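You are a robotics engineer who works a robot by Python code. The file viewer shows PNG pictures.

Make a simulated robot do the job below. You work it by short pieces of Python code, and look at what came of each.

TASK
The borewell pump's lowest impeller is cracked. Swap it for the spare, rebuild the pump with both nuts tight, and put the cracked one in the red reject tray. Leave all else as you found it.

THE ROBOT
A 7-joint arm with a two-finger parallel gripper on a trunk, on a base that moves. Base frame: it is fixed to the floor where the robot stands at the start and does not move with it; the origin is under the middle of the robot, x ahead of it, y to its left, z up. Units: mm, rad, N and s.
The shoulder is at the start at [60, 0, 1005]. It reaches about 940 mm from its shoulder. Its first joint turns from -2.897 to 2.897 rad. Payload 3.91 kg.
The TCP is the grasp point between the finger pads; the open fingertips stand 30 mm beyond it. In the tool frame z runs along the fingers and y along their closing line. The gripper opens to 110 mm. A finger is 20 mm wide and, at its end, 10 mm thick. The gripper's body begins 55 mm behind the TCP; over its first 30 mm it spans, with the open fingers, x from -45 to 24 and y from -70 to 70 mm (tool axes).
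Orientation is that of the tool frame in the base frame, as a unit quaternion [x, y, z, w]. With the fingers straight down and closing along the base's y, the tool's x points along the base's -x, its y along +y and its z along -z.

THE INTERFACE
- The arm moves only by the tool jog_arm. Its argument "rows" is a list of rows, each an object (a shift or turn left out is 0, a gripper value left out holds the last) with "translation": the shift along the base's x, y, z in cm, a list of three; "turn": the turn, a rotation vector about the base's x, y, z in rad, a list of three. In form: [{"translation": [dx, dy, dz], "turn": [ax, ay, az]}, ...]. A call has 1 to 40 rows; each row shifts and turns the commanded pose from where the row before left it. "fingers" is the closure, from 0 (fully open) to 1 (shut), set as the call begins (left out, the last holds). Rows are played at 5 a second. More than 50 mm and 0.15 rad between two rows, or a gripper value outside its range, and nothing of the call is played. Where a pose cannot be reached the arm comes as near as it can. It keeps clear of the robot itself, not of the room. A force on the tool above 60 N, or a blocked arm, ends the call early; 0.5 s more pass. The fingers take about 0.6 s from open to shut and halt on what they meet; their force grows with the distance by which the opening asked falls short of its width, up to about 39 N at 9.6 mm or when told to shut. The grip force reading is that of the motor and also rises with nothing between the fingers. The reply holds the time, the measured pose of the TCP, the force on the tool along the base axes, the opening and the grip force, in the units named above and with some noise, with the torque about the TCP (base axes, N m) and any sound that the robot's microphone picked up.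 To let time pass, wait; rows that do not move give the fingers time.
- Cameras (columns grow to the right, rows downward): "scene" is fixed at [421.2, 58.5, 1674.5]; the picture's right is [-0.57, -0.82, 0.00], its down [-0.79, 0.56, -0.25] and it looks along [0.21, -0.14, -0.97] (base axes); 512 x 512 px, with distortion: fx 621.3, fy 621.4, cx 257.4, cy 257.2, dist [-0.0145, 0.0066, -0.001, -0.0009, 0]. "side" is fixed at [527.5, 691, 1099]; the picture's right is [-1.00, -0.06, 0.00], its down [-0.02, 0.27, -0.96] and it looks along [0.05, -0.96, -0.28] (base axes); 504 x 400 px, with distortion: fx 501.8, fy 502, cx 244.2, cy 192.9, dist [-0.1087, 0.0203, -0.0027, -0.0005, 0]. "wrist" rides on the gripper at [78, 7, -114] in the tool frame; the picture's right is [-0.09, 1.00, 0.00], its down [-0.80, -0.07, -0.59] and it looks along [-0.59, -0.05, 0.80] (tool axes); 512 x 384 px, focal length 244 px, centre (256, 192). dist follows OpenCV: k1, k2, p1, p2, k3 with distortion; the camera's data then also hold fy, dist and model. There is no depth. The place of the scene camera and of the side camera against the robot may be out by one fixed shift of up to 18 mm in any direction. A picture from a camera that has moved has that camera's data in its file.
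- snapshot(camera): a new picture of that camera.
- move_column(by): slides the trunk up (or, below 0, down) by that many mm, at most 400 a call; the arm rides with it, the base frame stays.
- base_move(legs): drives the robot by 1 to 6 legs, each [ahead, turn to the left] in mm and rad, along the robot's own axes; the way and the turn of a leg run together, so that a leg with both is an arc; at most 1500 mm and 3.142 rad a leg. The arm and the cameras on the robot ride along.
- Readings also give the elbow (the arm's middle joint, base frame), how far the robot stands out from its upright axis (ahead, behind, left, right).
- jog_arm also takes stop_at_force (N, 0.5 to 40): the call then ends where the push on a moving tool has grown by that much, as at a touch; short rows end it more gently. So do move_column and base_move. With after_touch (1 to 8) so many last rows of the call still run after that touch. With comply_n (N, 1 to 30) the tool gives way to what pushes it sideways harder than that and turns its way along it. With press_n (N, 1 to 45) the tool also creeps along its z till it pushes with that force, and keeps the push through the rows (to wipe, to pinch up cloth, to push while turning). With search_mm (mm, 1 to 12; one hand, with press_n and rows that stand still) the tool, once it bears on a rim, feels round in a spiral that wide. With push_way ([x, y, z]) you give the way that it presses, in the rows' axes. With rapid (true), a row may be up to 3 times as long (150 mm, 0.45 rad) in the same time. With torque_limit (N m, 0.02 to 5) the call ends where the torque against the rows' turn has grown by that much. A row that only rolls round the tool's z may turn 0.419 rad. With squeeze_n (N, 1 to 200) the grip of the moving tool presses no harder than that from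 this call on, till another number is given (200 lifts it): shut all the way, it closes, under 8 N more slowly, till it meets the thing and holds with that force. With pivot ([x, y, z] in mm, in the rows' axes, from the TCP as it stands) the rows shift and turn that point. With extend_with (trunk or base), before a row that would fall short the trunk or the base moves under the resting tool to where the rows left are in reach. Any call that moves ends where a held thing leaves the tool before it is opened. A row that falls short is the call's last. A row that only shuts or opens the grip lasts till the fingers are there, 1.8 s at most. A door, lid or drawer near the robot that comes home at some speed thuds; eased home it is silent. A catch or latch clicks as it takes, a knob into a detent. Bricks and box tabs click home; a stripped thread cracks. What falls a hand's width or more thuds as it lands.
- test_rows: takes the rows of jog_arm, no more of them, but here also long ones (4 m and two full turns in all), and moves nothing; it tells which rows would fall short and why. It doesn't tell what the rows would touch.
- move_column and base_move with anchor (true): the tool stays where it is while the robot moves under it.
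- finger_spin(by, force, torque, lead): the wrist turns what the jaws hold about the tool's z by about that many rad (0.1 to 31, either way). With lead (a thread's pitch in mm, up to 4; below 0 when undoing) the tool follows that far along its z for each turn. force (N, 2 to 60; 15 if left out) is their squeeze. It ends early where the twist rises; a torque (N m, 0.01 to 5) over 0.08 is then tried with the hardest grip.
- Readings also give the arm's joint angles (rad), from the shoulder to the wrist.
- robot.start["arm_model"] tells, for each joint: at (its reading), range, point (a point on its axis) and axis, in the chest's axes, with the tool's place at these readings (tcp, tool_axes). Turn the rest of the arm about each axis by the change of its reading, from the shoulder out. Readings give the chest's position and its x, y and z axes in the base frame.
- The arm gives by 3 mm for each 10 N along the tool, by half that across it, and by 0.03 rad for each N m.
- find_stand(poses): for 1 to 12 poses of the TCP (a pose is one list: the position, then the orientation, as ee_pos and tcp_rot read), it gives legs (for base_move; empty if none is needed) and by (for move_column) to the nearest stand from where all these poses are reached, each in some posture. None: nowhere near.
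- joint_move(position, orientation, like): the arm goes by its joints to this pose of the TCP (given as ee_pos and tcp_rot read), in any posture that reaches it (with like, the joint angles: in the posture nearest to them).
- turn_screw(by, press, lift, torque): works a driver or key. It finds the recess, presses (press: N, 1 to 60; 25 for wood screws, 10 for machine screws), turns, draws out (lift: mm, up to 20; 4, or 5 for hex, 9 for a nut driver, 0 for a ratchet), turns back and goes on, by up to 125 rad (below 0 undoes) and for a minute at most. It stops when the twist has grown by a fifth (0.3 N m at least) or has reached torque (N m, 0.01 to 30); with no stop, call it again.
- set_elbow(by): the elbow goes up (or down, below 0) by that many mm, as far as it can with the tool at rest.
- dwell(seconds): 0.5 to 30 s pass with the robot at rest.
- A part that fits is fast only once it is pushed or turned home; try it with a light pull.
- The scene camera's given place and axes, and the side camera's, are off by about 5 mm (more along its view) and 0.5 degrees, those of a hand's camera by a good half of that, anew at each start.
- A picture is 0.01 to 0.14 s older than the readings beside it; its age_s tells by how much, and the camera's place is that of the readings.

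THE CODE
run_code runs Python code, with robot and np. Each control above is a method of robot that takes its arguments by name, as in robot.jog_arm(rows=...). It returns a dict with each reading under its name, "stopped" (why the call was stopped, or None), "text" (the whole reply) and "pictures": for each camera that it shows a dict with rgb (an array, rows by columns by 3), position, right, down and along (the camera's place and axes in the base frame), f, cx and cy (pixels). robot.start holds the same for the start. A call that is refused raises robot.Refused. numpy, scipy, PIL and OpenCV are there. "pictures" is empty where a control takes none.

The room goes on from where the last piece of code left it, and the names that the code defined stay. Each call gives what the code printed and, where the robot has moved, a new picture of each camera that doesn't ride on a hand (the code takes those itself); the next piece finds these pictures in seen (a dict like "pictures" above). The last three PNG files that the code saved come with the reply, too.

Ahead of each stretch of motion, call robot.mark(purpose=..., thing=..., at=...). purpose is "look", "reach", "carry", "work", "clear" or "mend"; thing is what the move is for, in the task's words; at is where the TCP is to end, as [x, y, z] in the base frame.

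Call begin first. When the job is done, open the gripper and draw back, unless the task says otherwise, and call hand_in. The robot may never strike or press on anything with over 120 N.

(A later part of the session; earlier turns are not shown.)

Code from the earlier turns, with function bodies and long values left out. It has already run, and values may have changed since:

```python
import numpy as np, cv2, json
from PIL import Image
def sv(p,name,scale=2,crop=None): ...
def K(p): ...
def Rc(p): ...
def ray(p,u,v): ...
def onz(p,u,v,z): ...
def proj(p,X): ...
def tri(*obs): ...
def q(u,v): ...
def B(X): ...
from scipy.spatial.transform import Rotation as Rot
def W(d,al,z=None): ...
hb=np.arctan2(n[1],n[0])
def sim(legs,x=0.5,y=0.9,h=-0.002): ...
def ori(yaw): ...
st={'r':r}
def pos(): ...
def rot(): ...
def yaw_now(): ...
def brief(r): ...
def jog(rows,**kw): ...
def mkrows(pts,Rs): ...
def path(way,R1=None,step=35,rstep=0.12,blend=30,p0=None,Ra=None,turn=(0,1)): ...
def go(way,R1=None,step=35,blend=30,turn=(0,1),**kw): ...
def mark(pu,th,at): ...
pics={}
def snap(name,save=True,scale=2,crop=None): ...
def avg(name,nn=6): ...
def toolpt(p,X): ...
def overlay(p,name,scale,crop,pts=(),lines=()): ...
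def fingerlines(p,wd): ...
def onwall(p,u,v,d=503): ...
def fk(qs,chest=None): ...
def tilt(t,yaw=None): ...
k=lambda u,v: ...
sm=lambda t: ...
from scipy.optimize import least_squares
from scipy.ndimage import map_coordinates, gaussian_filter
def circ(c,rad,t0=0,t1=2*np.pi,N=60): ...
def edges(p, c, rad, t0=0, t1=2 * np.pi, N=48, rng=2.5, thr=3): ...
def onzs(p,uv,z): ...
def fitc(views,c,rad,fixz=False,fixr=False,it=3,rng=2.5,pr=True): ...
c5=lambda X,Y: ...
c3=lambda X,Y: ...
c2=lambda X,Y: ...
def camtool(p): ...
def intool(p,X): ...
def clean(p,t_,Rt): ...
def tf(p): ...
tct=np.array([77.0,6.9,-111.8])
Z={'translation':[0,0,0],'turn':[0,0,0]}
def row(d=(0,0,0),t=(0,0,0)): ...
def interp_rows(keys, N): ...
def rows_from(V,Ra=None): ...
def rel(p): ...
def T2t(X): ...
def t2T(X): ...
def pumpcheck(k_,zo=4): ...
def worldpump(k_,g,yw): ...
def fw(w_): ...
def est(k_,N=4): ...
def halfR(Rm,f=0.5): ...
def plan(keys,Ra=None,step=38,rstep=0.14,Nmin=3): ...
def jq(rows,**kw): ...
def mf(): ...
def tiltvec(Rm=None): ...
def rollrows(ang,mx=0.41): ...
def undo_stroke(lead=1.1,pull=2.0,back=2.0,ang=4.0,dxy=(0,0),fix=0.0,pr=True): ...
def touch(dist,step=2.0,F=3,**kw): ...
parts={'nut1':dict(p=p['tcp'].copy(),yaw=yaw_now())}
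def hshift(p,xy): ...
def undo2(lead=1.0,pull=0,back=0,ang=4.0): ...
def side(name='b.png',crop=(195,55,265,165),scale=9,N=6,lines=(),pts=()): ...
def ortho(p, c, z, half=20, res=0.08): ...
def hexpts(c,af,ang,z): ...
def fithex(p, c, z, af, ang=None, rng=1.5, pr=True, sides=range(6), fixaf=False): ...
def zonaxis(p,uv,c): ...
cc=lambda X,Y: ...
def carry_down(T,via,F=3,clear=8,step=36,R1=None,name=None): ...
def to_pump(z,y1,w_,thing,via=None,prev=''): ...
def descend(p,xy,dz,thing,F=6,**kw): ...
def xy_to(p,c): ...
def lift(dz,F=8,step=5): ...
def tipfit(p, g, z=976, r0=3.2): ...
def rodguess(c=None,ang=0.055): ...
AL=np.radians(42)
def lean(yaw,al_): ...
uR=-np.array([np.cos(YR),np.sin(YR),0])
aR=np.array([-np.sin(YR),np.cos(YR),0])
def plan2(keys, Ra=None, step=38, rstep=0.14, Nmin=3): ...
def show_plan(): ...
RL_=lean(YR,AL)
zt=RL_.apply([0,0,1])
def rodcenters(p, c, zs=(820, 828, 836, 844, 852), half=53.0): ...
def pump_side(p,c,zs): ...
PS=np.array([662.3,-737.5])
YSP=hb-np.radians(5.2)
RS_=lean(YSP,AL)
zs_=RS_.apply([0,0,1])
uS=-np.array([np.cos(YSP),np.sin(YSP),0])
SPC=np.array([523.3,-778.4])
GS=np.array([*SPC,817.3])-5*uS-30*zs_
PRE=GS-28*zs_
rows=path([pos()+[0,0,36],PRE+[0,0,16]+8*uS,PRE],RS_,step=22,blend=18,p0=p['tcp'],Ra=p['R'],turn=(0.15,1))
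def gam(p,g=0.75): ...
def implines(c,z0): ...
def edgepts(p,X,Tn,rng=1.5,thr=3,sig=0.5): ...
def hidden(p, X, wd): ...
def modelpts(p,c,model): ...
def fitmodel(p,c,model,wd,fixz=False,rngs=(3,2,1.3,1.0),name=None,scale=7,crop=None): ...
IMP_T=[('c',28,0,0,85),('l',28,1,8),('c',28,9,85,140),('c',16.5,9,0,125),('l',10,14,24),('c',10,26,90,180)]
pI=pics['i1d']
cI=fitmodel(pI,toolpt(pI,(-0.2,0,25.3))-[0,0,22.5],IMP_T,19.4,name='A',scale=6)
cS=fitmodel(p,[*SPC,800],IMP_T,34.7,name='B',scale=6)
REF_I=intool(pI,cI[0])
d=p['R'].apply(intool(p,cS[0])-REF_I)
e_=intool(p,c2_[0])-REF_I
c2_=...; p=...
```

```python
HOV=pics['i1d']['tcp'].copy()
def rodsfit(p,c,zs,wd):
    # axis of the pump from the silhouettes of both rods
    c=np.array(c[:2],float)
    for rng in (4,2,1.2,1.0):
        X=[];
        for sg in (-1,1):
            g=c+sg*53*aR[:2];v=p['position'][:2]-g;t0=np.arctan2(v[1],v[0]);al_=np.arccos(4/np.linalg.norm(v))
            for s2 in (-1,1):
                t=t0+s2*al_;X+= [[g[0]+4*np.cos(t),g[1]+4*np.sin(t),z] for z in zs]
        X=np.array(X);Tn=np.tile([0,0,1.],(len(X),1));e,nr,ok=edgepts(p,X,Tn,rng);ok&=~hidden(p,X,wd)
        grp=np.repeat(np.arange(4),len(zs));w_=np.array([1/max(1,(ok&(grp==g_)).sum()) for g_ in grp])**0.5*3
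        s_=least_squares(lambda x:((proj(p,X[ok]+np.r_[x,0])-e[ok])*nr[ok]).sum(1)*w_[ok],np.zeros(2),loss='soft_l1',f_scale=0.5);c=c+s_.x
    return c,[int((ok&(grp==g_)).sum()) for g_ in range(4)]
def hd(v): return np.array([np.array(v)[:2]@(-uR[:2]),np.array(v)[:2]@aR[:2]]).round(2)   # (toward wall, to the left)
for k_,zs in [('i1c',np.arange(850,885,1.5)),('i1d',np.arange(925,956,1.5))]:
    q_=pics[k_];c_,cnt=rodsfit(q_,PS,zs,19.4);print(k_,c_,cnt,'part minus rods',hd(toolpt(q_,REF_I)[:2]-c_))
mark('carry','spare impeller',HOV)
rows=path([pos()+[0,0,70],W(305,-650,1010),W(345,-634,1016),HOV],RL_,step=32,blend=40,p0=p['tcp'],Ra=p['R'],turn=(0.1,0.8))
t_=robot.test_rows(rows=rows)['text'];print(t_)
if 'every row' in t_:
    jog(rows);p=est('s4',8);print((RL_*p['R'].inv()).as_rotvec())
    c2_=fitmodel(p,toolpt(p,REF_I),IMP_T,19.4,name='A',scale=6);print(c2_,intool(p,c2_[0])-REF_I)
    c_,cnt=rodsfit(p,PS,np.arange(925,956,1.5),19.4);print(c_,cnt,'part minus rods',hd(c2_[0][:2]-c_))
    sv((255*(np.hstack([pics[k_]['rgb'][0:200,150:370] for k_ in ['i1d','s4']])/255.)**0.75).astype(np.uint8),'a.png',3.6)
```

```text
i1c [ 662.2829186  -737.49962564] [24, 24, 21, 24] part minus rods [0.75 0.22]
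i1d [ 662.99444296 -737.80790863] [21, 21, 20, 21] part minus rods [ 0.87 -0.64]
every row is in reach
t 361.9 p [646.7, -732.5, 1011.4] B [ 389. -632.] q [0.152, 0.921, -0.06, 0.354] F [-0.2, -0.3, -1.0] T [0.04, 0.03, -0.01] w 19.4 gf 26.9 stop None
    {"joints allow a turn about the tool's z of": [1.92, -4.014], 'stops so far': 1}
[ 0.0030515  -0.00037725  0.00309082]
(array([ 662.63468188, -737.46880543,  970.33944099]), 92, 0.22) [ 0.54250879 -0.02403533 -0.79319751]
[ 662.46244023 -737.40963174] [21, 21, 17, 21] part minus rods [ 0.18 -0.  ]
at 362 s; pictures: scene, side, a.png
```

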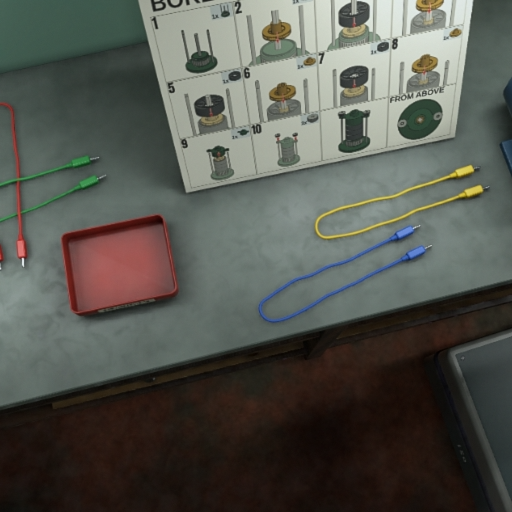

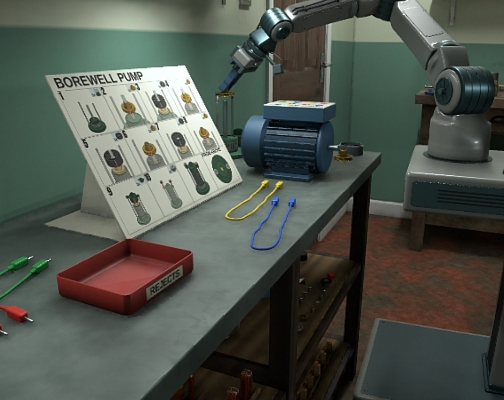

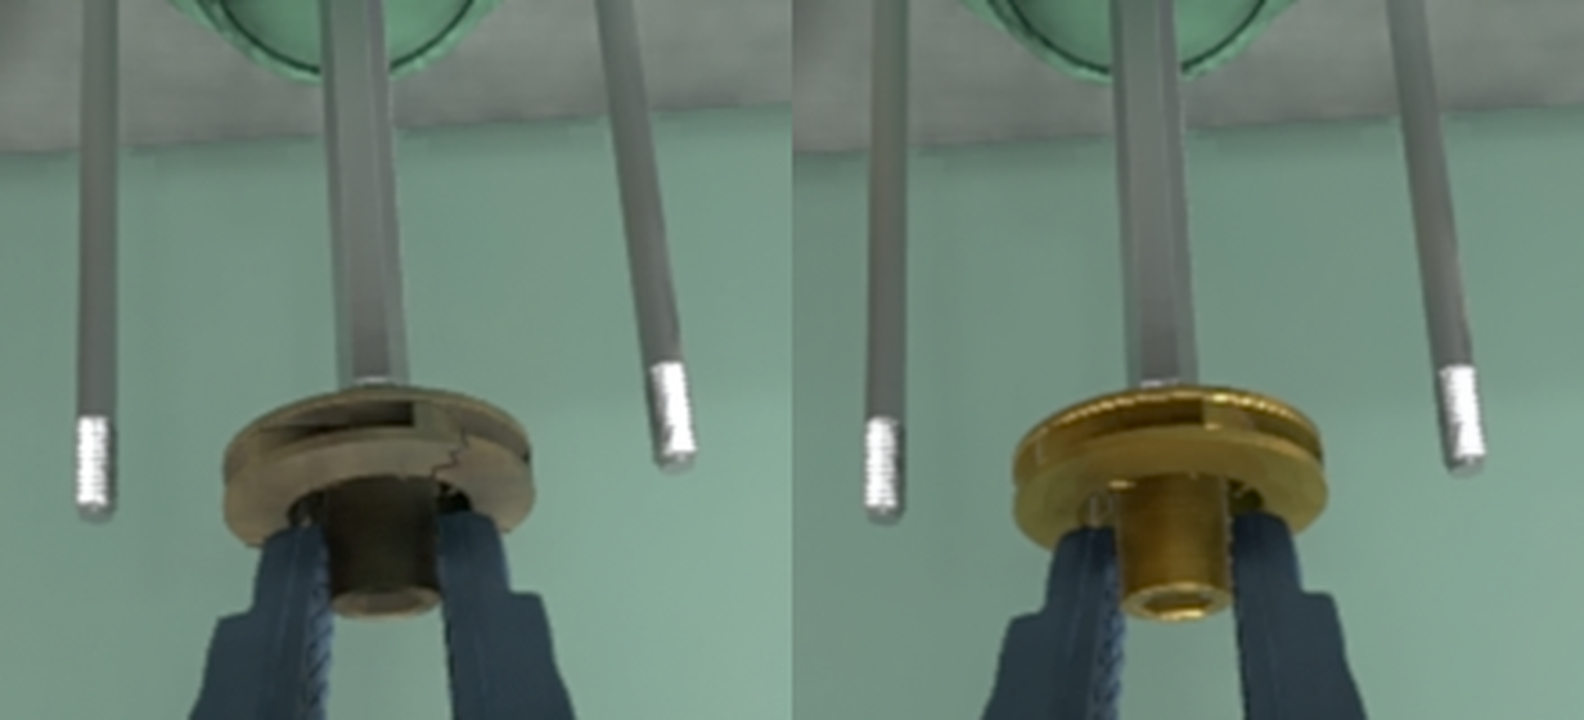

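```python
mark('work','spare impeller',parts['I1']['grip'])
err=(RL_*p['R'].inv()).as_rotvec()
r=jog([row(-0.2*uR+0.1*aR+[0,0,-3.5],0.5*err),row((0,0,-3.5))]+[row((0,0,-1.5))]*8+[row((0,0,-3))]*3+[Z,Z],stop_at_force=4)
p=est('s5',4)
c2_=fitmodel(p,toolpt(p,REF_I),IMP_T,19.4);c_,cnt=rodsfit(p,PS,np.arange(915,946,1.5),19.4);print(c2_,intool(p,c2_[0])-REF_I,'part minus rods',hd(c2_[0][:2]-c_))
sv(gam(p),'a.png',4,(150,20,370,220))
```

```text
t 364.8 p [647.2, -732.9, 993.9] B [ 389. -633.] q [0.152, 0.92, -0.06, 0.357] F [1.9, -0.5, -0.3] T [0.0, -0.09, 0.0] w 19.4 gf 27.7 stop stopped in row 12: the force on the tool changed by as much as was asked; the commanded pose now lies on the row's line, as far along as the tool got
    {"joints allow a turn about the tool's z of": [1.92, -4.014], 'stops so far': 1, 'stopped in row 12': "the force on the tool changed by as much as was asked; the commanded pose now lies on the row's line, as far along as the tool got"}
(array([ 662.92658863, -737.74302355,  952.69277574]), 88, 0.17) [ 0.81417792 -0.02232211 -1.127832  ] part minus rods [ 0.38 -0.28]
at 365 s; pictures: scene, side, a.png
```

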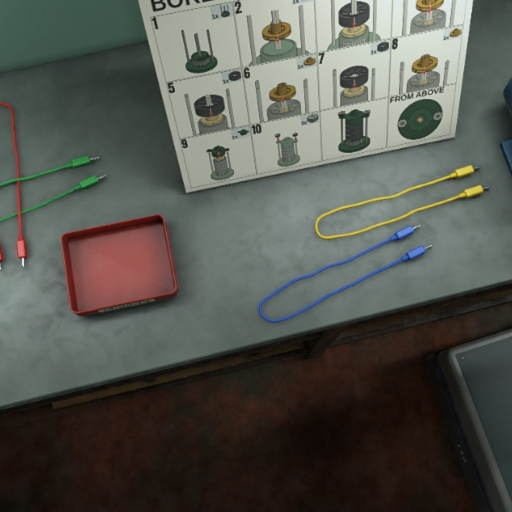

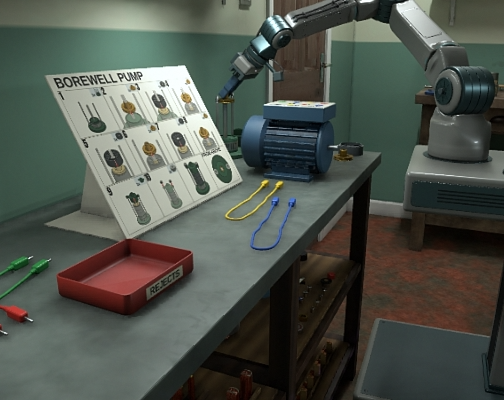

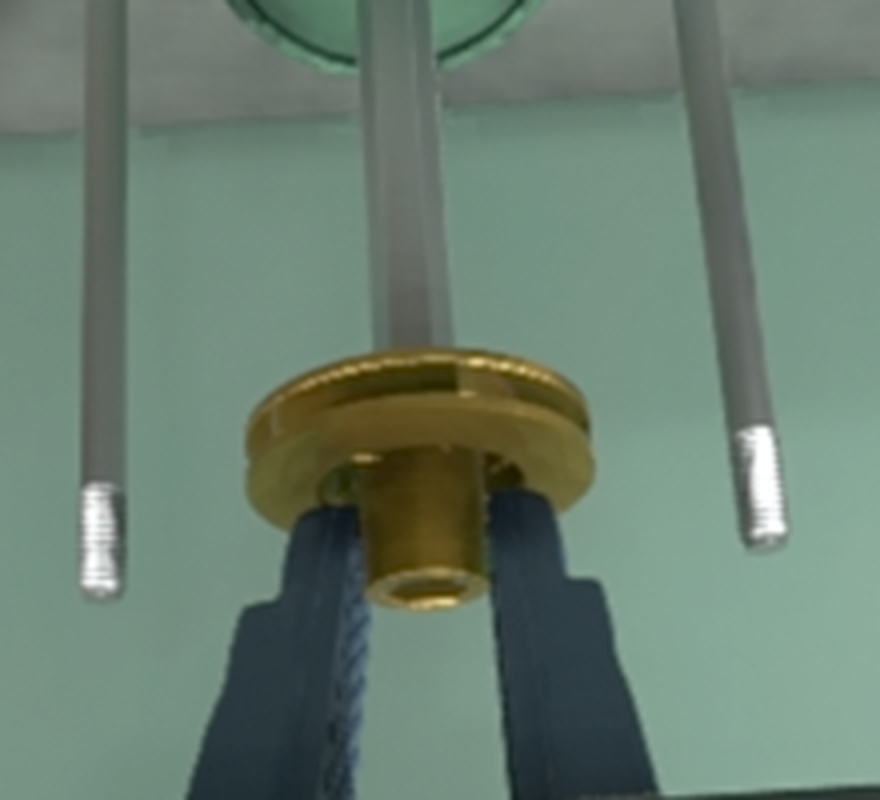

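```python
r=jog([row(-0.4*uR+[0,0,-2])]+[row((0,0,-4.6))]*20+[Z,Z],stop_at_force=7)
if r['stopped'] is None:
    r=touch(14,step=1.5,F=5)
p=est('s6',4)
sv((255*(np.hstack([pics[k_]['rgb'][0:220,150:370] for k_ in ['i1c','s6']])/255.)**0.75).astype(np.uint8),'a.png',3.6)
```

```text
t 369.5 p [648.6, -733.3, 899.7] B [ 391. -633.] q [0.152, 0.921, -0.058, 0.354] F [2.4, -0.6, -0.4] T [-0.02, 0.0, -0.03] w 19.4 gf 26.8 stop None
    {'mean force': [2.59, -1.22, -0.22], "joints allow a turn about the tool's z of": [1.92, -4.712], 'stops so far': 1}
t 371.7 p [647.6, -733.0, 890.7] B [ 390. -633.] q [0.152, 0.921, -0.057, 0.354] F [0.0, -0.5, 1.4] T [-0.02, 0.0, 0.02] w 19.4 gf 27.1 stop stopped in row 8: the force on the tool changed by as much as was asked; the commanded pose now lies on the row's line, as far along as the tool got
    {"joints allow a turn about the tool's z of": [1.745, -4.712], 'stops so far': 1, 'stopped in row 8': "the force on the tool changed by as much as was asked; the commanded pose now lies on the row's line, as far along as the tool got"}
at 372 s; pictures: scene, side, a.png
```

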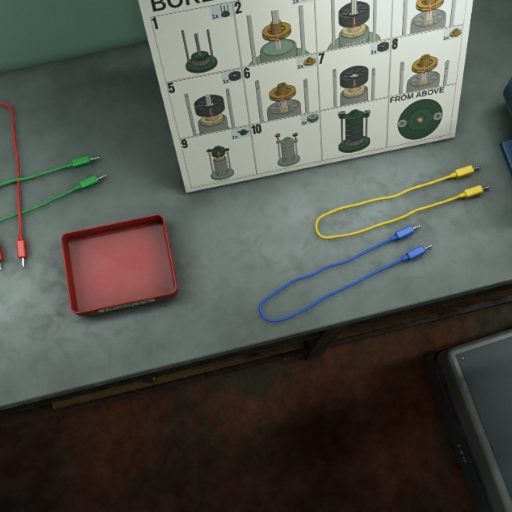

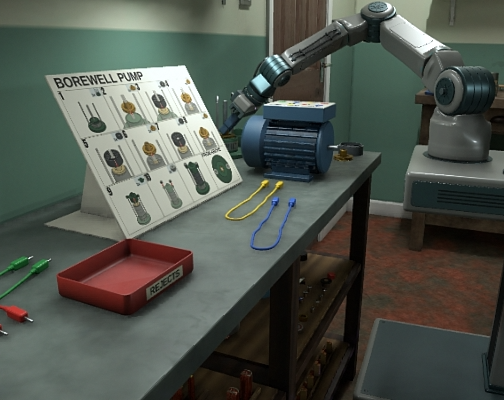

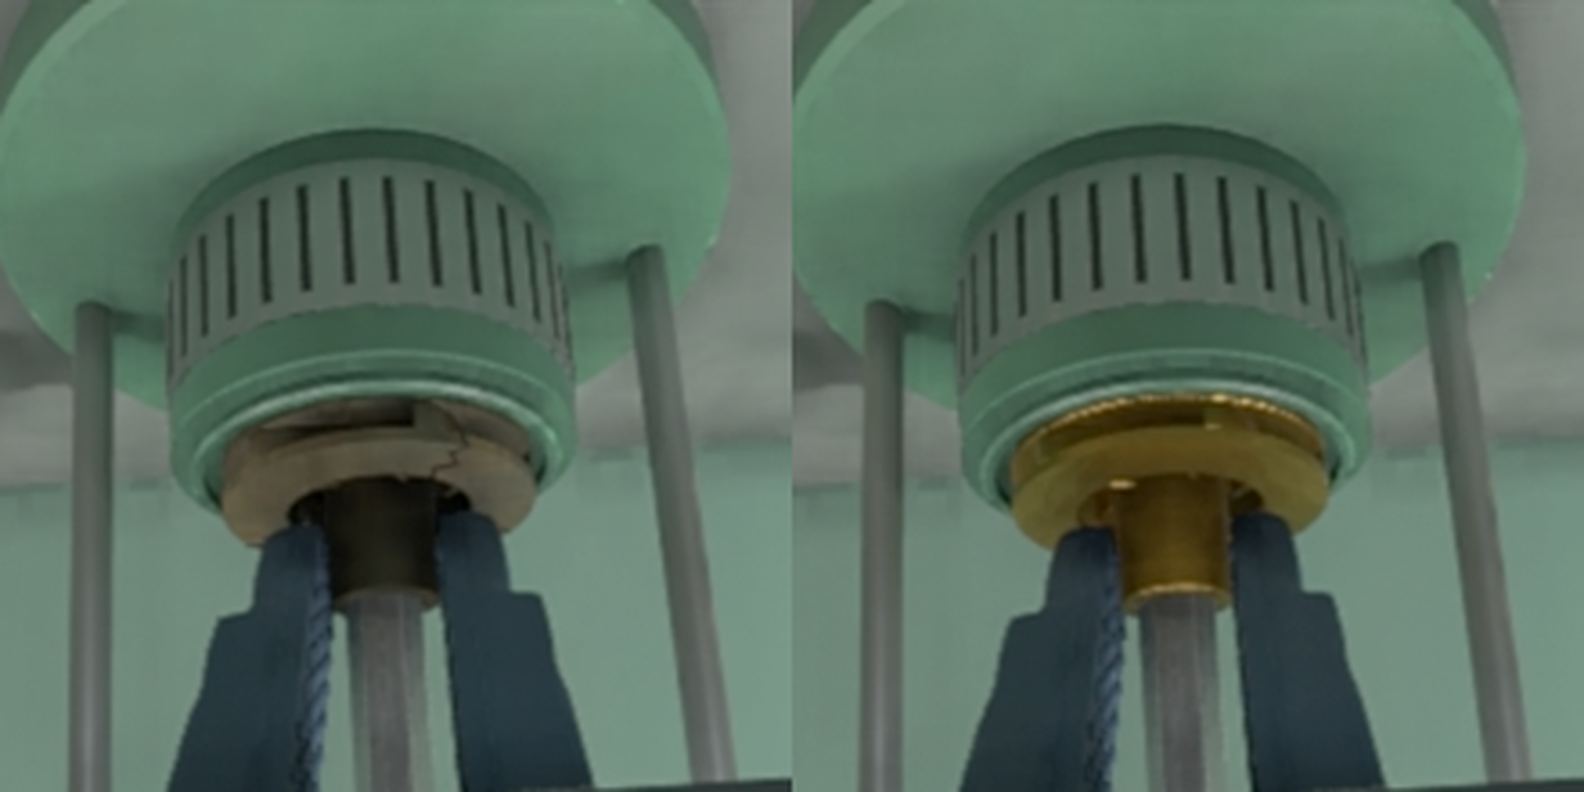

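```python
mark('clear','spare impeller',pos()-45*zt);jq([Z],fingers=fw(34))
jq([row(-zt*x) for x in (6,12,14,13)])
p=est('s7',4)
PRE=parts['D1']['p']+[0,0,24]+12*uR
mark('reach','lowest diffuser',PRE)
rows=path([W(325,-645,930),W(315,-785,915),PRE],RL_,step=34,blend=40,p0=p['tcp'],Ra=Rot.concatenate([p['R'],RL_]).mean())
t_=robot.test_rows(rows=rows)['text'];print(t_)
jog(rows,fingers=fw(84))
p=est('d1g',6)
DIF_T=[('c',36,0,0,80),('l',36,2,24),('c',32.5,29,120,180)]
q_=pics['d1e'];cD=fitmodel(q_,toolpt(q_,(-2.8,0,24.5))-[0,0,17],DIF_T,72,name='A',scale=5,crop=(176,80,336,220));REF_D=intool(q_,cD[0]);print(cD,REF_D)
g=parts['D1']['p']+parts['D1']['R'].apply(REF_D)
c2_=fitmodel(p,g,DIF_T,84,name='B',scale=5,crop=(176,60,336,200),rngs=(4,3,2,1.3,1));print(c2_,g,intool(p,c2_[0])-REF_D)
Image.fromarray(np.hstack([st['A'],st['B']])).save('a.png')
sv((255*(np.hstack([pics[k_]['rgb'][40:200,170:350] for k_ in ['i1a','s7']])/255.)**0.75).astype(np.uint8),'b.png',4)
```

```text
every row is in reach
t 375.6 p [514.7, -871.3, 854.1] B [ 316. -809.] q [0.151, 0.922, -0.057, 0.352] F [0.0, 0.1, 0.0] T [-0.02, 0.01, 0.01] w 83.9 gf 0.0 stop None
    {"joints allow a turn about the tool's z of": [2.094, -5.236], 'stops so far': 1}
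(array([ 664.30604133, -736.72589307,  971.55816943]), 93, 0.13) [ 8.02808074 -0.3018303  37.95378983]
(array([ 542.00273672, -880.53525065,  799.73432356]), 91, 0.12) [ 544.33206417 -881.64539732  798.06064064] [ 7.27400484 -0.17667967 21.90897689]
at 376 s; pictures: scene, side, a.png, b.png
```

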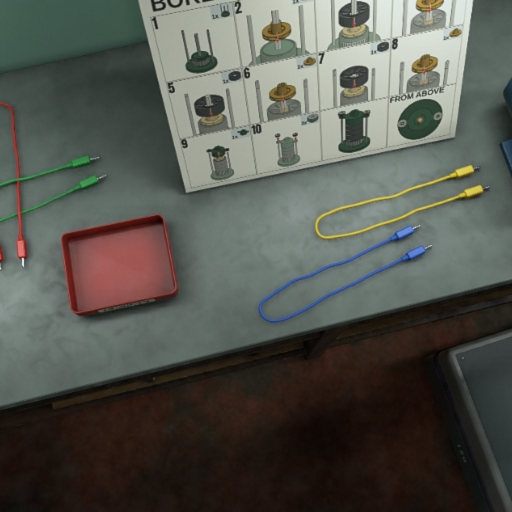

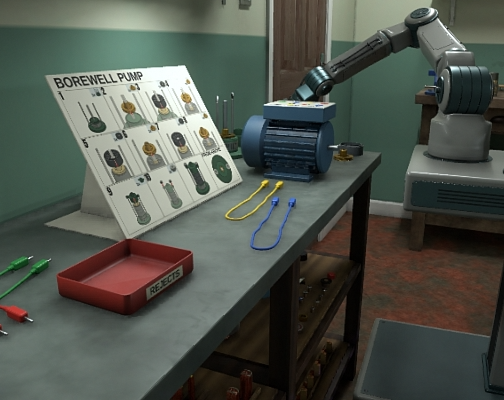

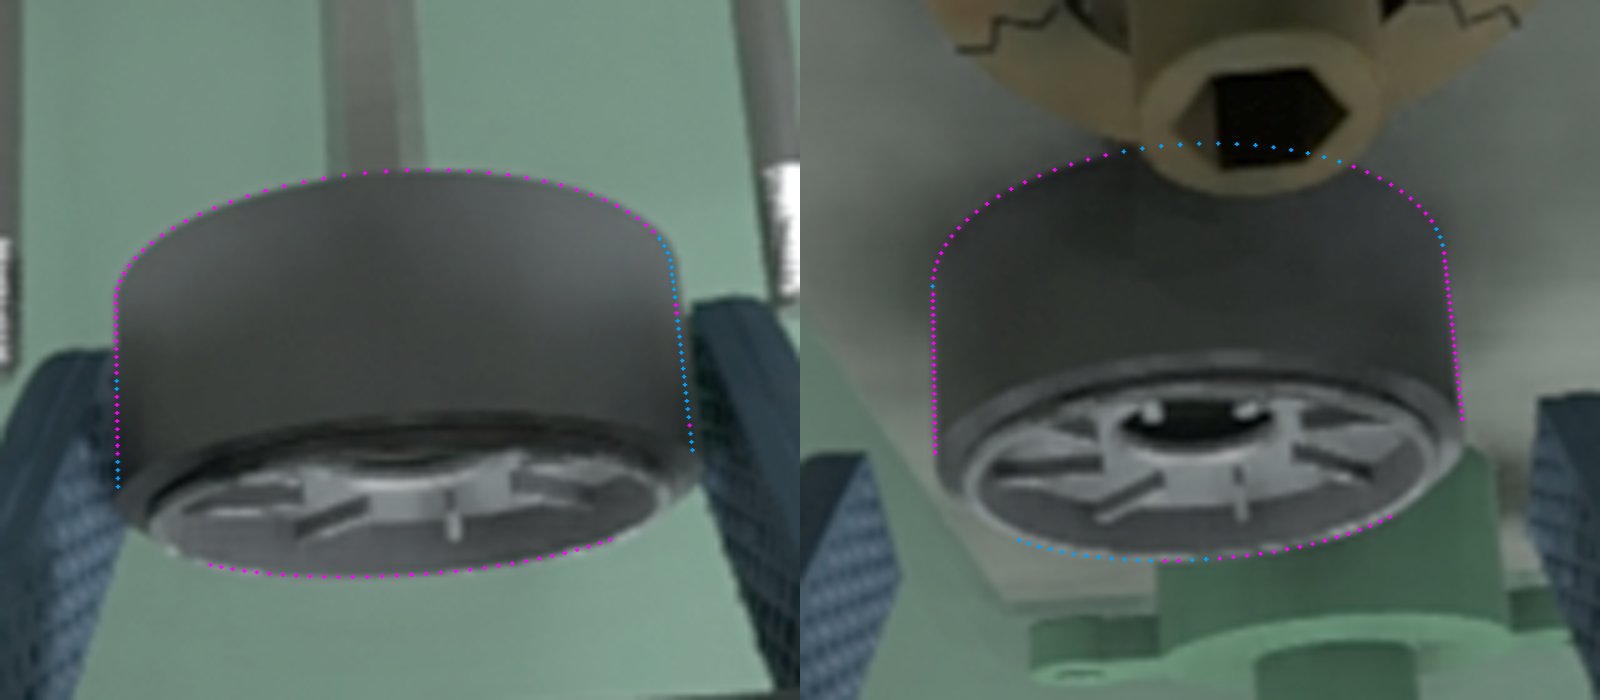

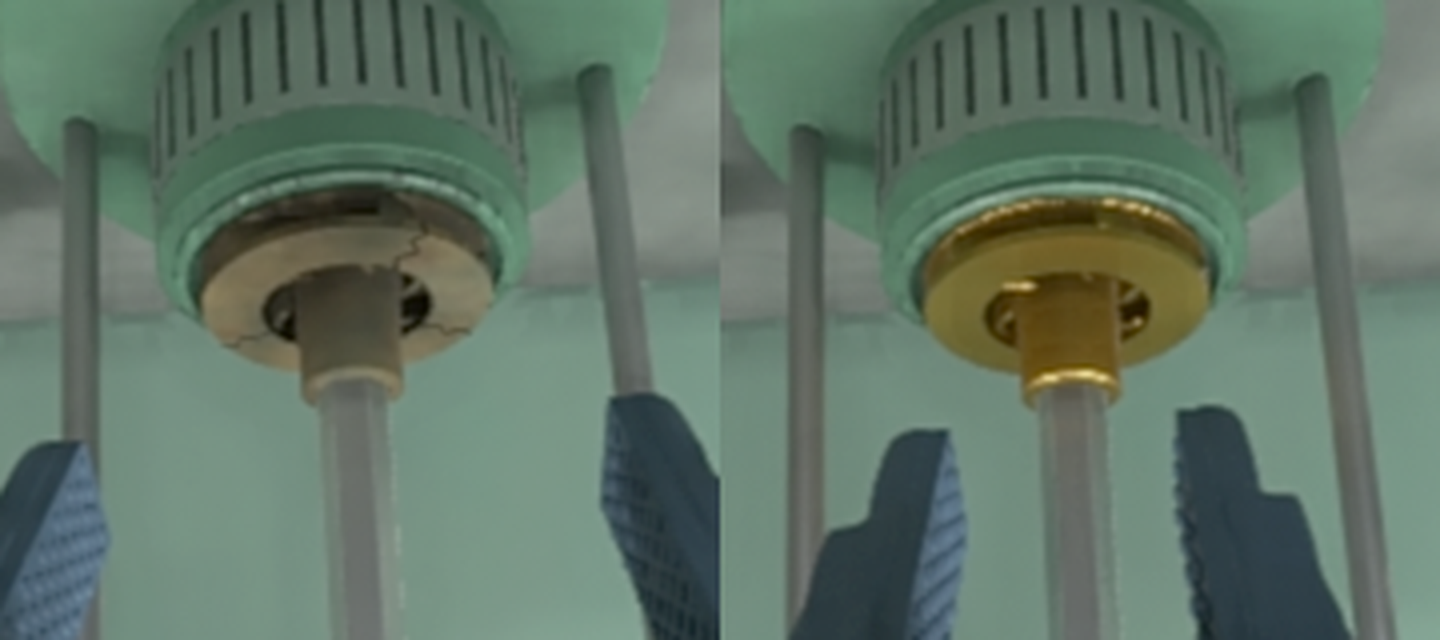

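```python
q_=pics['d1d'];cr,cnt=rodsfit(q_,PS,np.arange(825,850,1.5),72)
cD=fitmodel(pics['d1e'],toolpt(pics['d1e'],(8.7,0.1,36.8)),DIF_T,72,rngs=(2,1.5,1.3));REF_D=intool(pics['d1e'],cD[0]);print(cD,REF_D,'seated: part minus rods',hd(toolpt(q_,REF_D)[:2]-cr),cnt)
BIAS_D=hd(toolpt(q_,REF_D)[:2]-cr)
d=p['R'].apply(intool(p,c2_[0])-REF_D);print(d)
mark('reach','lowest diffuser',pos()+d)
jog([row(d*x) for x in (0.17,0.26,0.26,0.2,0.11)],stop_at_force=4)
p=est('d1h',4);c2_=fitmodel(p,toolpt(p,REF_D),DIF_T,84);e_=intool(p,c2_[0])-REF_D;print(c2_,e_)
if np.abs(e_).max()<2.5:
    jog([row(p['R'].apply([0,e_[1]*0.7,0])),Z,Z,Z],fingers=fw(64.5))
    HOV=pics['d1e']['tcp'].copy();mark('carry','lowest diffuser',HOV)
    rows=path([pos()+[0,0,90],W(315,-680,1005),W(335,-634,1010),HOV],RL_,step=32,blend=40,p0=p['tcp'],Ra=Rot.concatenate([p['R'],RL_]).mean())
    t_=robot.test_rows(rows=rows)['text'];print(t_)
    if 'every row' in t_:
        jog(rows);p=est('d1i',8);print((RL_*p['R'].inv()).as_rotvec())
        c2_=fitmodel(p,toolpt(p,REF_D+e_*[1,0,1]),DIF_T,72,name='A',scale=5,crop=(146,60,366,220));print(c2_,intool(p,c2_[0])-REF_D)
        c_,cnt=rodsfit(p,PS,np.arange(925,956,1.5),72);print(c_,cnt,'part minus rods',hd(c2_[0][:2]-c_))
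        Image.fromarray(st['A']).save('a.png')
```

```text
(array([ 664.19366338, -736.62930851,  971.6133364 ]), 99, 0.18) [ 8.09376646 -0.2459364  37.821268  ] seated: part minus rods [ 0.35 -0.09] [17, 15, 15, 17]
[  8.7754608   -3.17855182 -21.23039606]
t 377.0 p [524.1, -874.1, 835.2] B [ 325. -809.] q [0.151, 0.922, -0.057, 0.352] F [0.1, 0.0, 0.0] T [-0.02, 0.01, 0.0] w 83.9 gf 0.1 stop None
    {"joints allow a turn about the tool's z of": [2.094, -5.236], 'stops so far': 1}
(array([ 542.42026058, -880.71610153,  800.55035742]), 80, 0.14) [0.03576608 0.05273405 1.82913528]
t 378.1 p [524.9, -874.7, 834.2] B [ 326. -809.] q [0.152, 0.922, -0.058, 0.352] F [0.3, -0.2, -0.2] T [-0.02, 0.0, -0.01] w 71.7 gf 27.9 stop None
    {'mean force': [0.02, 0.04, 0.01], "joints allow a turn about the tool's z of": [2.094, -5.236], 'stops so far': 1}
every row is in reach
t 381.0 p [646.3, -732.2, 1004.5] B [ 388. -632.] q [0.151, 0.922, -0.057, 0.351] F [-0.5, 0.1, 0.2] T [0.01, -0.03, 0.0] w 71.7 gf 28.1 stop None
    {"joints allow a turn about the tool's z of": [1.92, -4.014], 'stops so far': 1}
[-2.13615885e-03 -4.21473212e-03  3.12012429e-05]
(array([ 667.3522136 , -739.29262572,  967.7727182 ]), 94, 0.18) [-0.81080385 -0.02846181  4.19450785]
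[ 662.26979051 -737.61614257] [21, 21, 21, 21] part minus rods [5.35 0.03]
at 381 s; pictures: scene, side, a.png
```

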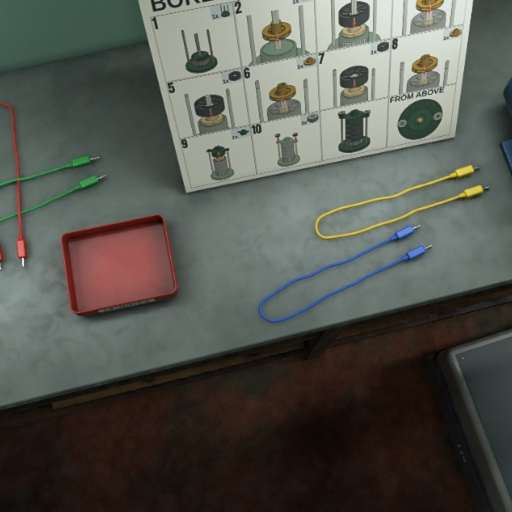

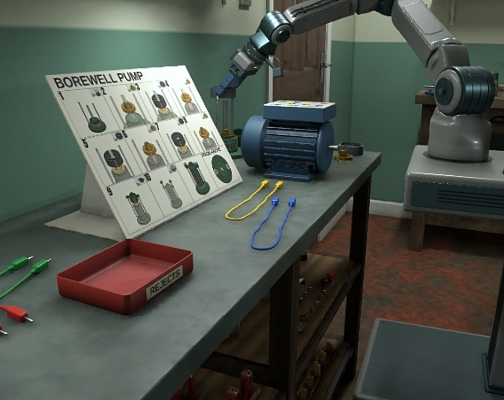

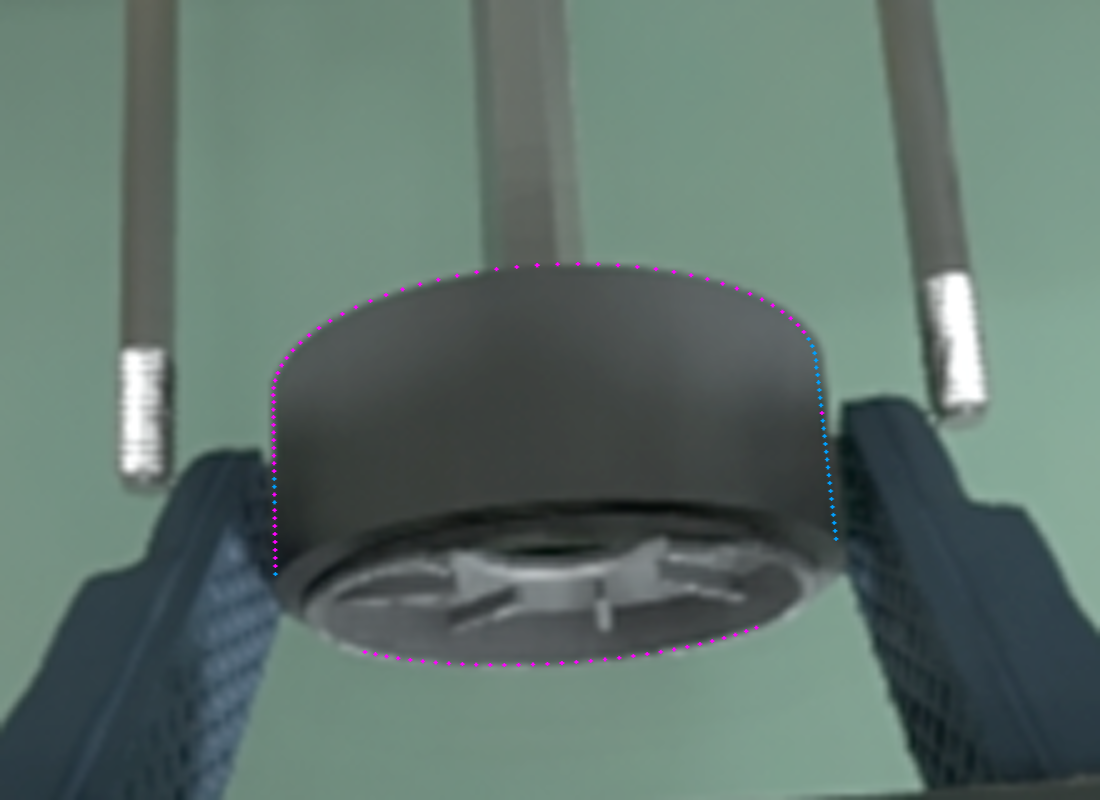

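```python
M2=[('c',36,0,0,88),('l',36,1,8)]
for k_ in ['d1e','d1i']:
    q_=pics[k_];c3_=fitmodel(q_,toolpt(q_,(8.7,0.1,36.8)),M2,72,rngs=(3,2,1.5,1.3),name=k_,scale=5,crop=(176,80,336,220));cr,cnt=rodsfit(q_,PS,np.arange(925,956,1.5),72)
    print(k_,c3_,intool(q_,c3_[0]).round(2),'part minus rods',hd(c3_[0][:2]-cr))
    if k_=='d1e': REF_D2=intool(q_,c3_[0])
q_=pics['d1d'];cr,cnt=rodsfit(q_,PS,np.arange(825,850,1.5),72);print('seated',hd(toolpt(q_,REF_D2)[:2]-cr))
Image.fromarray(np.hstack([st['d1e'],st['d1i']])).save('a.png')
```

```text
d1e (array([ 662.61955516, -735.65567952,  972.752246  ]), 60, 0.1) [ 8.68  0.18 35.77] part minus rods [-0.98  1.43]
d1i (array([ 665.02454309, -737.97106852,  969.36563334]), 61, 0.09) [ 8.18  0.24 39.08] part minus rods [2.72 0.54]
seated [-1.45  0.34]
at 381 s; pictures: a.png
```

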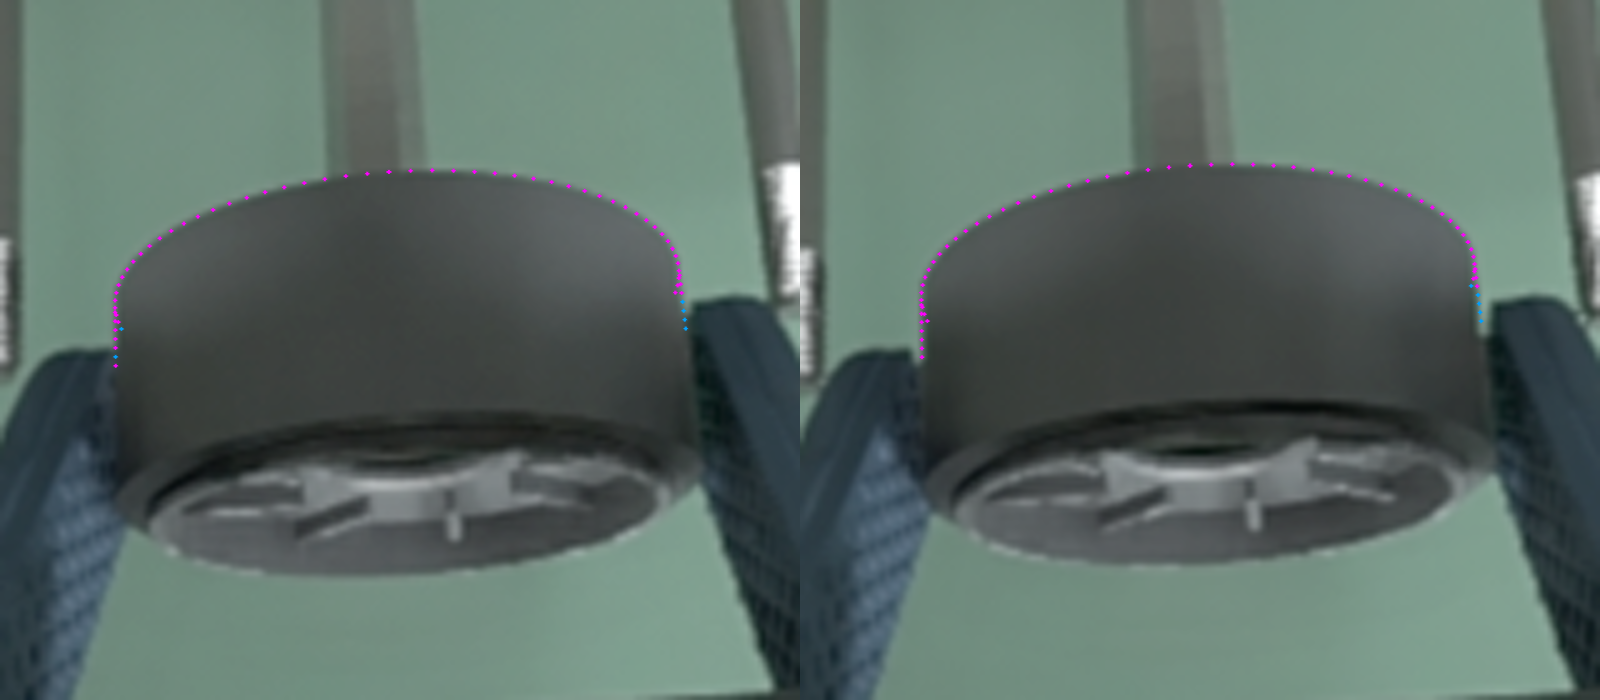

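```python
HELD=intool(pics['d1i'],c3_[0]);BD=np.array([-1.45,0.34])
def corr(e): return e[0]*uR-e[1]*aR      # move that cancels an offset (toward wall, left)
e=np.array([2.72,0.54])-BD
mark('work','lowest diffuser',[*(pos()+corr(e))[:2],887])
err=(RL_*p['R'].inv()).as_rotvec()
r=jog([row(corr(e)+[0,0,-1.5],0.5*err),row((0,0,-3))]+[row((0,0,-4.8))]*21+[Z,Z],stop_at_force=5)
p=est('d1j',6);cr,cnt=rodsfit(p,PS,np.arange(828,860,1.5),72);e=hd(toolpt(p,HELD)[:2]-cr)-BD;print(e,cnt,toolpt(p,HELD))
sv(gam(p),'a.png',4,(130,20,390,230))
```

```text
t 386.1 p [644.6, -730.0, 898.7] B [ 386. -631.] q [0.151, 0.921, -0.059, 0.355] F [-0.2, 0.2, -0.6] T [0.02, 0.02, 0.0] w 71.7 gf 28.5 stop None
    {'mean force': [0.21, -0.51, -0.5], "joints allow a turn about the tool's z of": [1.745, -4.712], 'stops so far': 1}
[0.38 2.05] [22, 21, 21, 22] [ 663.27666923 -735.55069099  864.0412088 ]
at 386 s; pictures: scene, side, a.png
```

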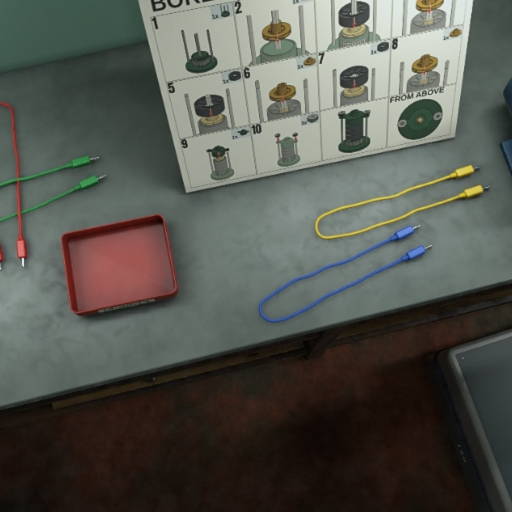

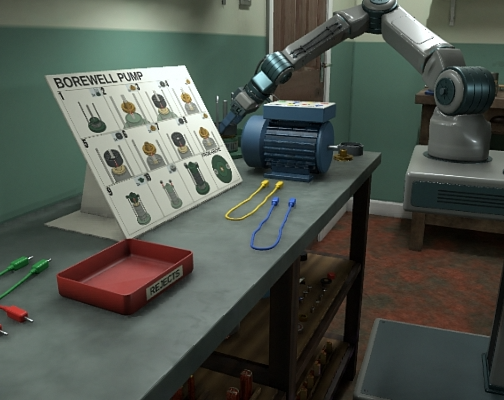

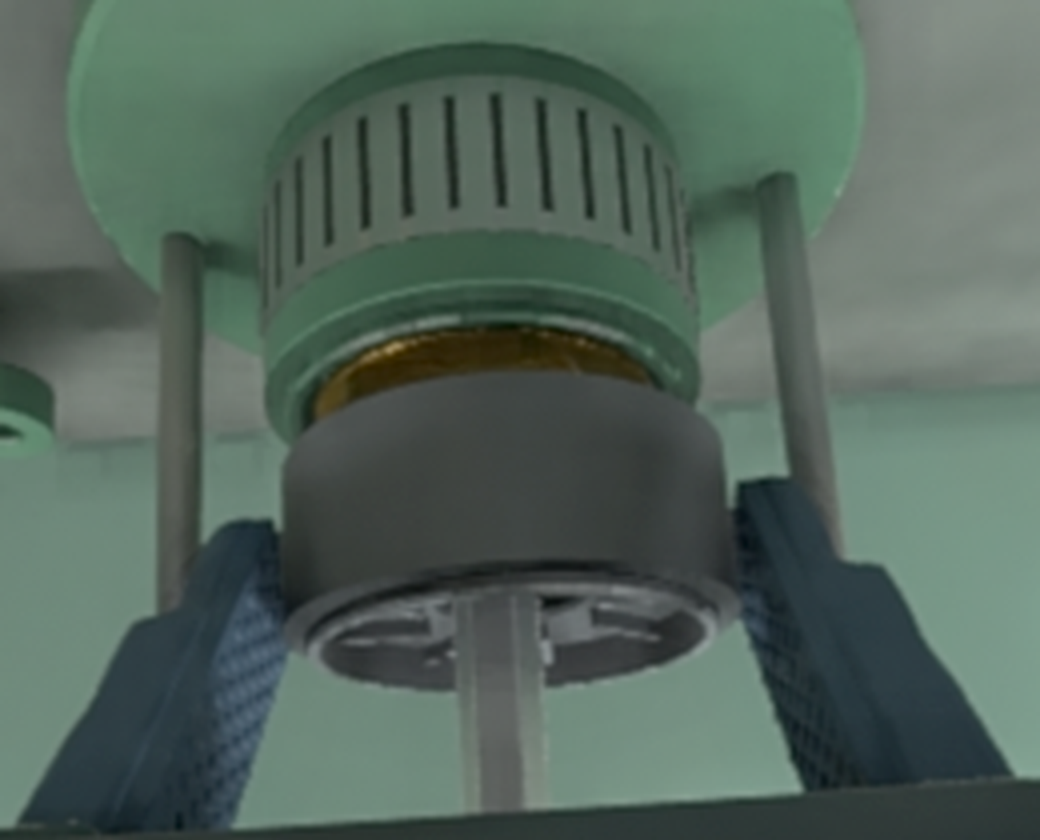

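```python
r=jog([row(corr(e)+[0,0,-1]),row((0,0,-2.5)),row((0,0,-2.5)),row((0,0,-1))],stop_at_force=4)
p=est('d1k',6);cr,cnt=rodsfit(p,PS,np.arange(825,855,1.5),72);e=hd(toolpt(p,HELD)[:2]-cr)-BD;print(e,cnt,toolpt(p,HELD))
if r['stopped'] is None and np.abs(e).max()<2.5:
    r=jog([row(corr(e)+[0,0,-0.5])]+[row((0,0,-1.2))]*9,stop_at_force=6)
    p=est('d1l',6);cr,cnt=rodsfit(p,PS,np.arange(825,850,1.5),72);e=hd(toolpt(p,HELD)[:2]-cr)-BD;print(e,cnt,toolpt(p,HELD))
sv((255*(np.hstack([pics[k_]['rgb'][40:220,160:360] for k_ in ['d1d','d1l' if 'd1l' in pics else 'd1k']])/255.)**0.75).astype(np.uint8),'a.png',4)
```

```text
t 387.2 p [642.7, -731.8, 891.2] B [ 385. -633.] q [0.152, 0.921, -0.059, 0.354] F [0.0, -0.3, 0.2] T [-0.02, -0.03, 0.0] w 71.7 gf 28.0 stop None
    {"joints allow a turn about the tool's z of": [1.745, -4.887], 'stops so far': 1}
[-0.02 -0.83] [20, 18, 20, 20] [ 661.26496187 -737.55965435  856.6973736 ]
t 389.1 p [642.1, -731.0, 886.2] B [ 384. -633.] q [0.152, 0.921, -0.059, 0.354] F [0.6, -0.1, 0.7] T [-0.03, 0.03, -0.01] w 71.7 gf 28.0 stop stopped in row 7: the force on the tool changed by as much as was asked; the commanded pose now lies on the row's line, as far along as the tool got
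    {"joints allow a turn about the tool's z of": [1.745, -4.887], 'stops so far': 1, 'stopped in row 7': "the force on the tool changed by as much as was asked; the commanded pose now lies on the row's line, as far along as the tool got"}
[-0.47  0.06] [17, 16, 17, 17] [ 661.23201882 -737.01064911  851.72686502]
at 389 s; pictures: scene, side, a.png
```

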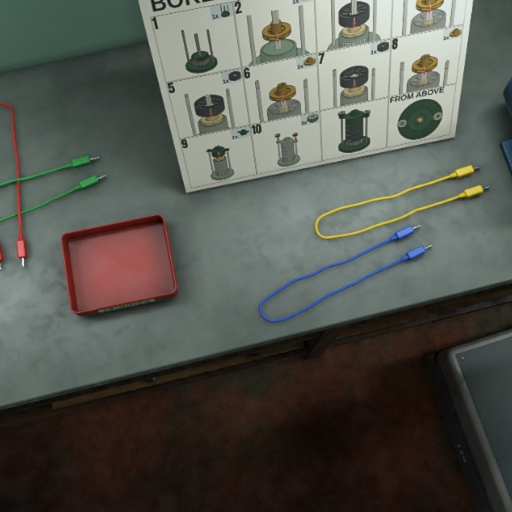

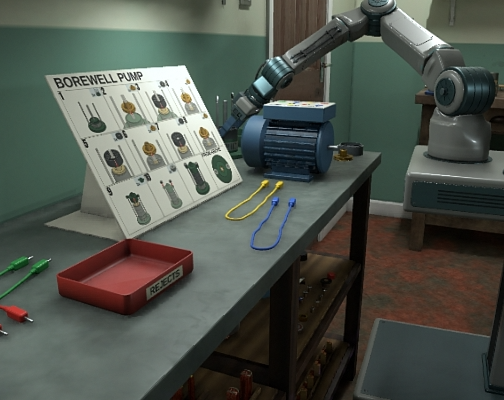

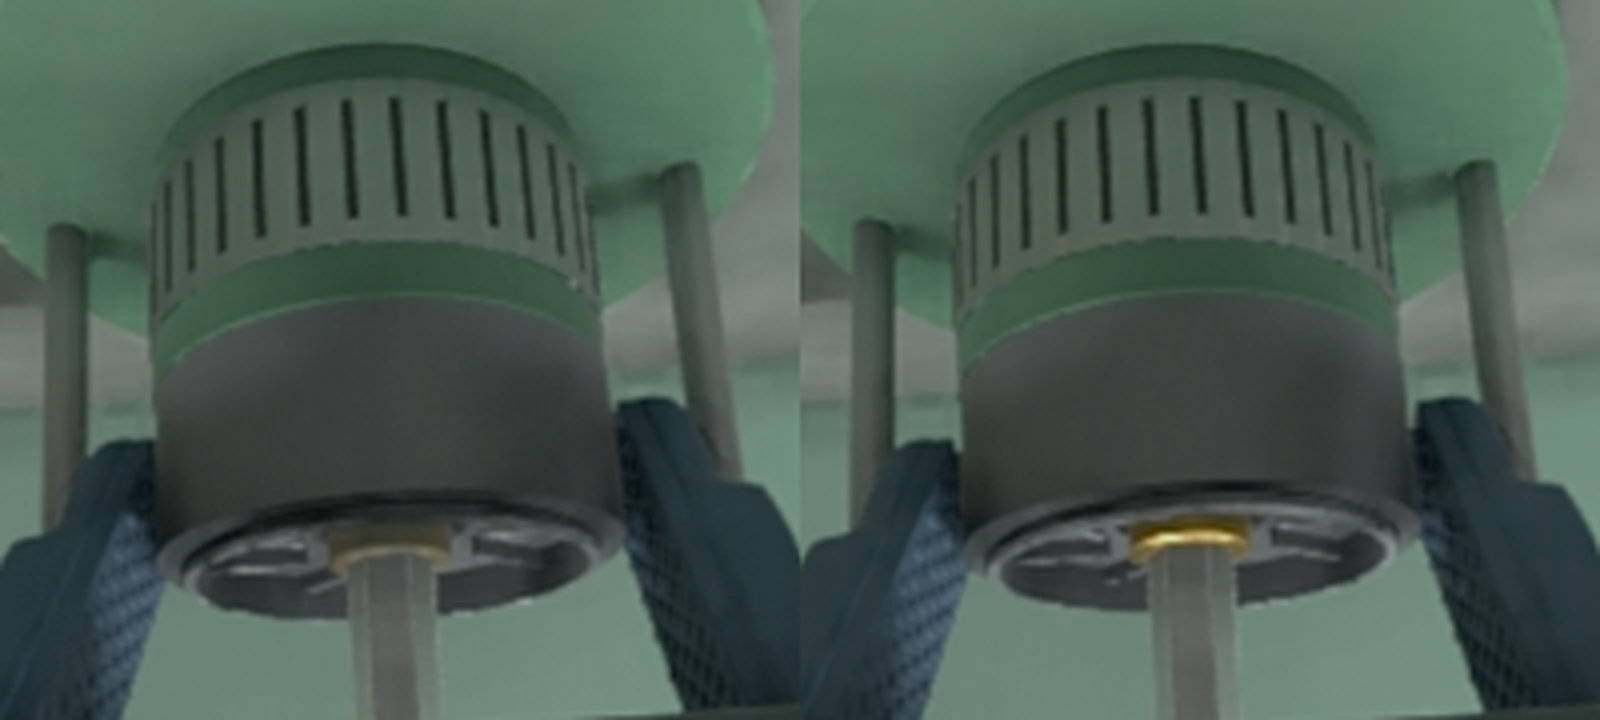

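```python
IMP_V=[('c',28,0,0,65),('c',28,9,80,180),('c',16.5,9,0,60)]
DIF_V=[('c',30.5,29,0,180)]
def pump_tips(p,wd,hide_r=0,part=None,c=None):
    # axis from the rod tips; both tips give the height too
    c=np.array([661.5,-737.7]) if c is None else c;ZT=977.0;out=[]
    for sg in (-1,1):
        g=np.array([*(c+sg*53*aR[:2]),ZT]);uv=proj(p,g)[0]
        h=hidden(p,circ(g,3.5,N=8),wd).any() or not(5<uv[0]<506 and 5<uv[1]<380)
        if part is not None:
            t=(part[2]-g[2])/(p['position'][2]-g[2]);Q=g+(p['position']-g)*t
            if t>0 and np.linalg.norm(Q[:2]-part[:2])<hide_r+3.3: h=True
        out.append(None if h else tipfit(p,g,z=ZT))
    if all(o is not None for o in out):
        k_=106/np.linalg.norm(out[1]-out[0]);m=p['position']+((out[0]+out[1])/2-p['position'])*k_;v=out[1]-out[0]
        return m,np.arctan2(-v[0],v[1])-hb,2
    for sg,o in zip((-1,1),out):
        if o is not None: return o-sg*53*aR,None,1
    return None,None,0
def ringfit(p,ztop,wd,arc=110):
    return fitmodel(p,[661.5,-737.7,ztop],[('c',36,0,0,arc*0.6),('c',30.5,3,0,arc)],wd,fixz=True,rngs=(2,1.5,1))[0]
def flangefit(p,wd): return fitmodel(p,[661.5,-737.7,810],[('c',65,0,45,100)],wd,fixz=True,rngs=(2,1.5,1))[0]
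REF={};ims=[]
for nm,zb0,wd in [('i4',930,19.4),('i3',904,19.4),('i2',878,19.4),('d3',904,72),('d2',878,72)]:
    M=IMP_V if nm[0]=='i' else DIF_V
    qc,qd=pics[nm+'c'],pics[nm+'d'];g=toolpt(qd,(0,0,qc['tcp'][2]-zb0))
    f_=fitmodel(qd,g,M,wd,name='A',scale=3,crop=(186,90,326,230));ims.append(st['A']);REF[nm]=intool(qd,f_[0]);print(nm,'held',REF[nm].round(2),f_[1:])
    for q_,lab in ((qc,'seated'),(qd,'lifted')):
        X=toolpt(q_,REF[nm]);m,an,k_=pump_tips(q_,wd,28 if nm[0]=='i' else 36,X+[0,0,9 if nm[0]=='i' else 27])
        print('   ',lab,'z',X[2].round(1),'tips',k_,None if m is None else (hd(X-m),m[2].round(1)),'ring',hd(X-ringfit(q_,zb0,wd)) if lab=='lifted' or nm[0]=='i' else '', 'flange',hd(X-flangefit(q_,wd)))
Image.fromarray(np.hstack(ims[:4])).save('a.png')
```

```text
i4 held [-1.77  0.24 44.08] (56, 0.22)
    seated z 928.2 tips 2 (array([0.31, 0.4 ]), np.float64(977.0)) ring [1.18 0.11] flange [-0.27  0.13]
    lifted z 967.5 tips 2 (array([0.63, 1.11]), np.float64(976.8)) ring [1.6  0.73] flange [-0.11  0.85]
i3 held [-0.66  0.14 45.12] (59, 0.19)
    seated z 902.1 tips 0 None ring [ 0.41 -0.18] flange [-0.87 -0.29]
    lifted z 966.8 tips 2 (array([-0.73,  1.08]), np.float64(976.5)) ring [0.21 0.54] flange [-1.51  0.59]
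i2 held [-2.26  0.21 44.08] (53, 0.27)
    seated z 875.1 tips 1 (array([0.9 , 1.04]), np.float64(977.0)) ring [1.16 1.59] flange [0.29 0.39]
    lifted z 968.4 tips 1 (array([1.02, 2.27]), np.float64(977.0)) ring [1.36 2.19] flange [0.33 1.12]
d3 held [ 0.21  0.16 39.33] (90, 0.09)
    seated z 904.2 tips 1 (array([-0.1,  0.6]), np.float64(977.0)) ring  flange [-0.72 -0.57]
    lifted z 971.7 tips 1 (array([-0.94,  0.39]), np.float64(977.0)) ring [-0.95  0.42] flange [-1.77 -0.22]
d2 held [ 0.73  0.13 42.16] (90, 0.09)
    seated z 877.5 tips 1 (array([ 0.02, -0.76]), np.float64(977.0)) ring  flange [-0.36 -0.23]
    lifted z 972.4 tips 1 (array([-0.16, -0.4 ]), np.float64(977.0)) ring [ 0.33 -0.17] flange [-0.53 -1.14]
at 389 s; pictures: a.png
```

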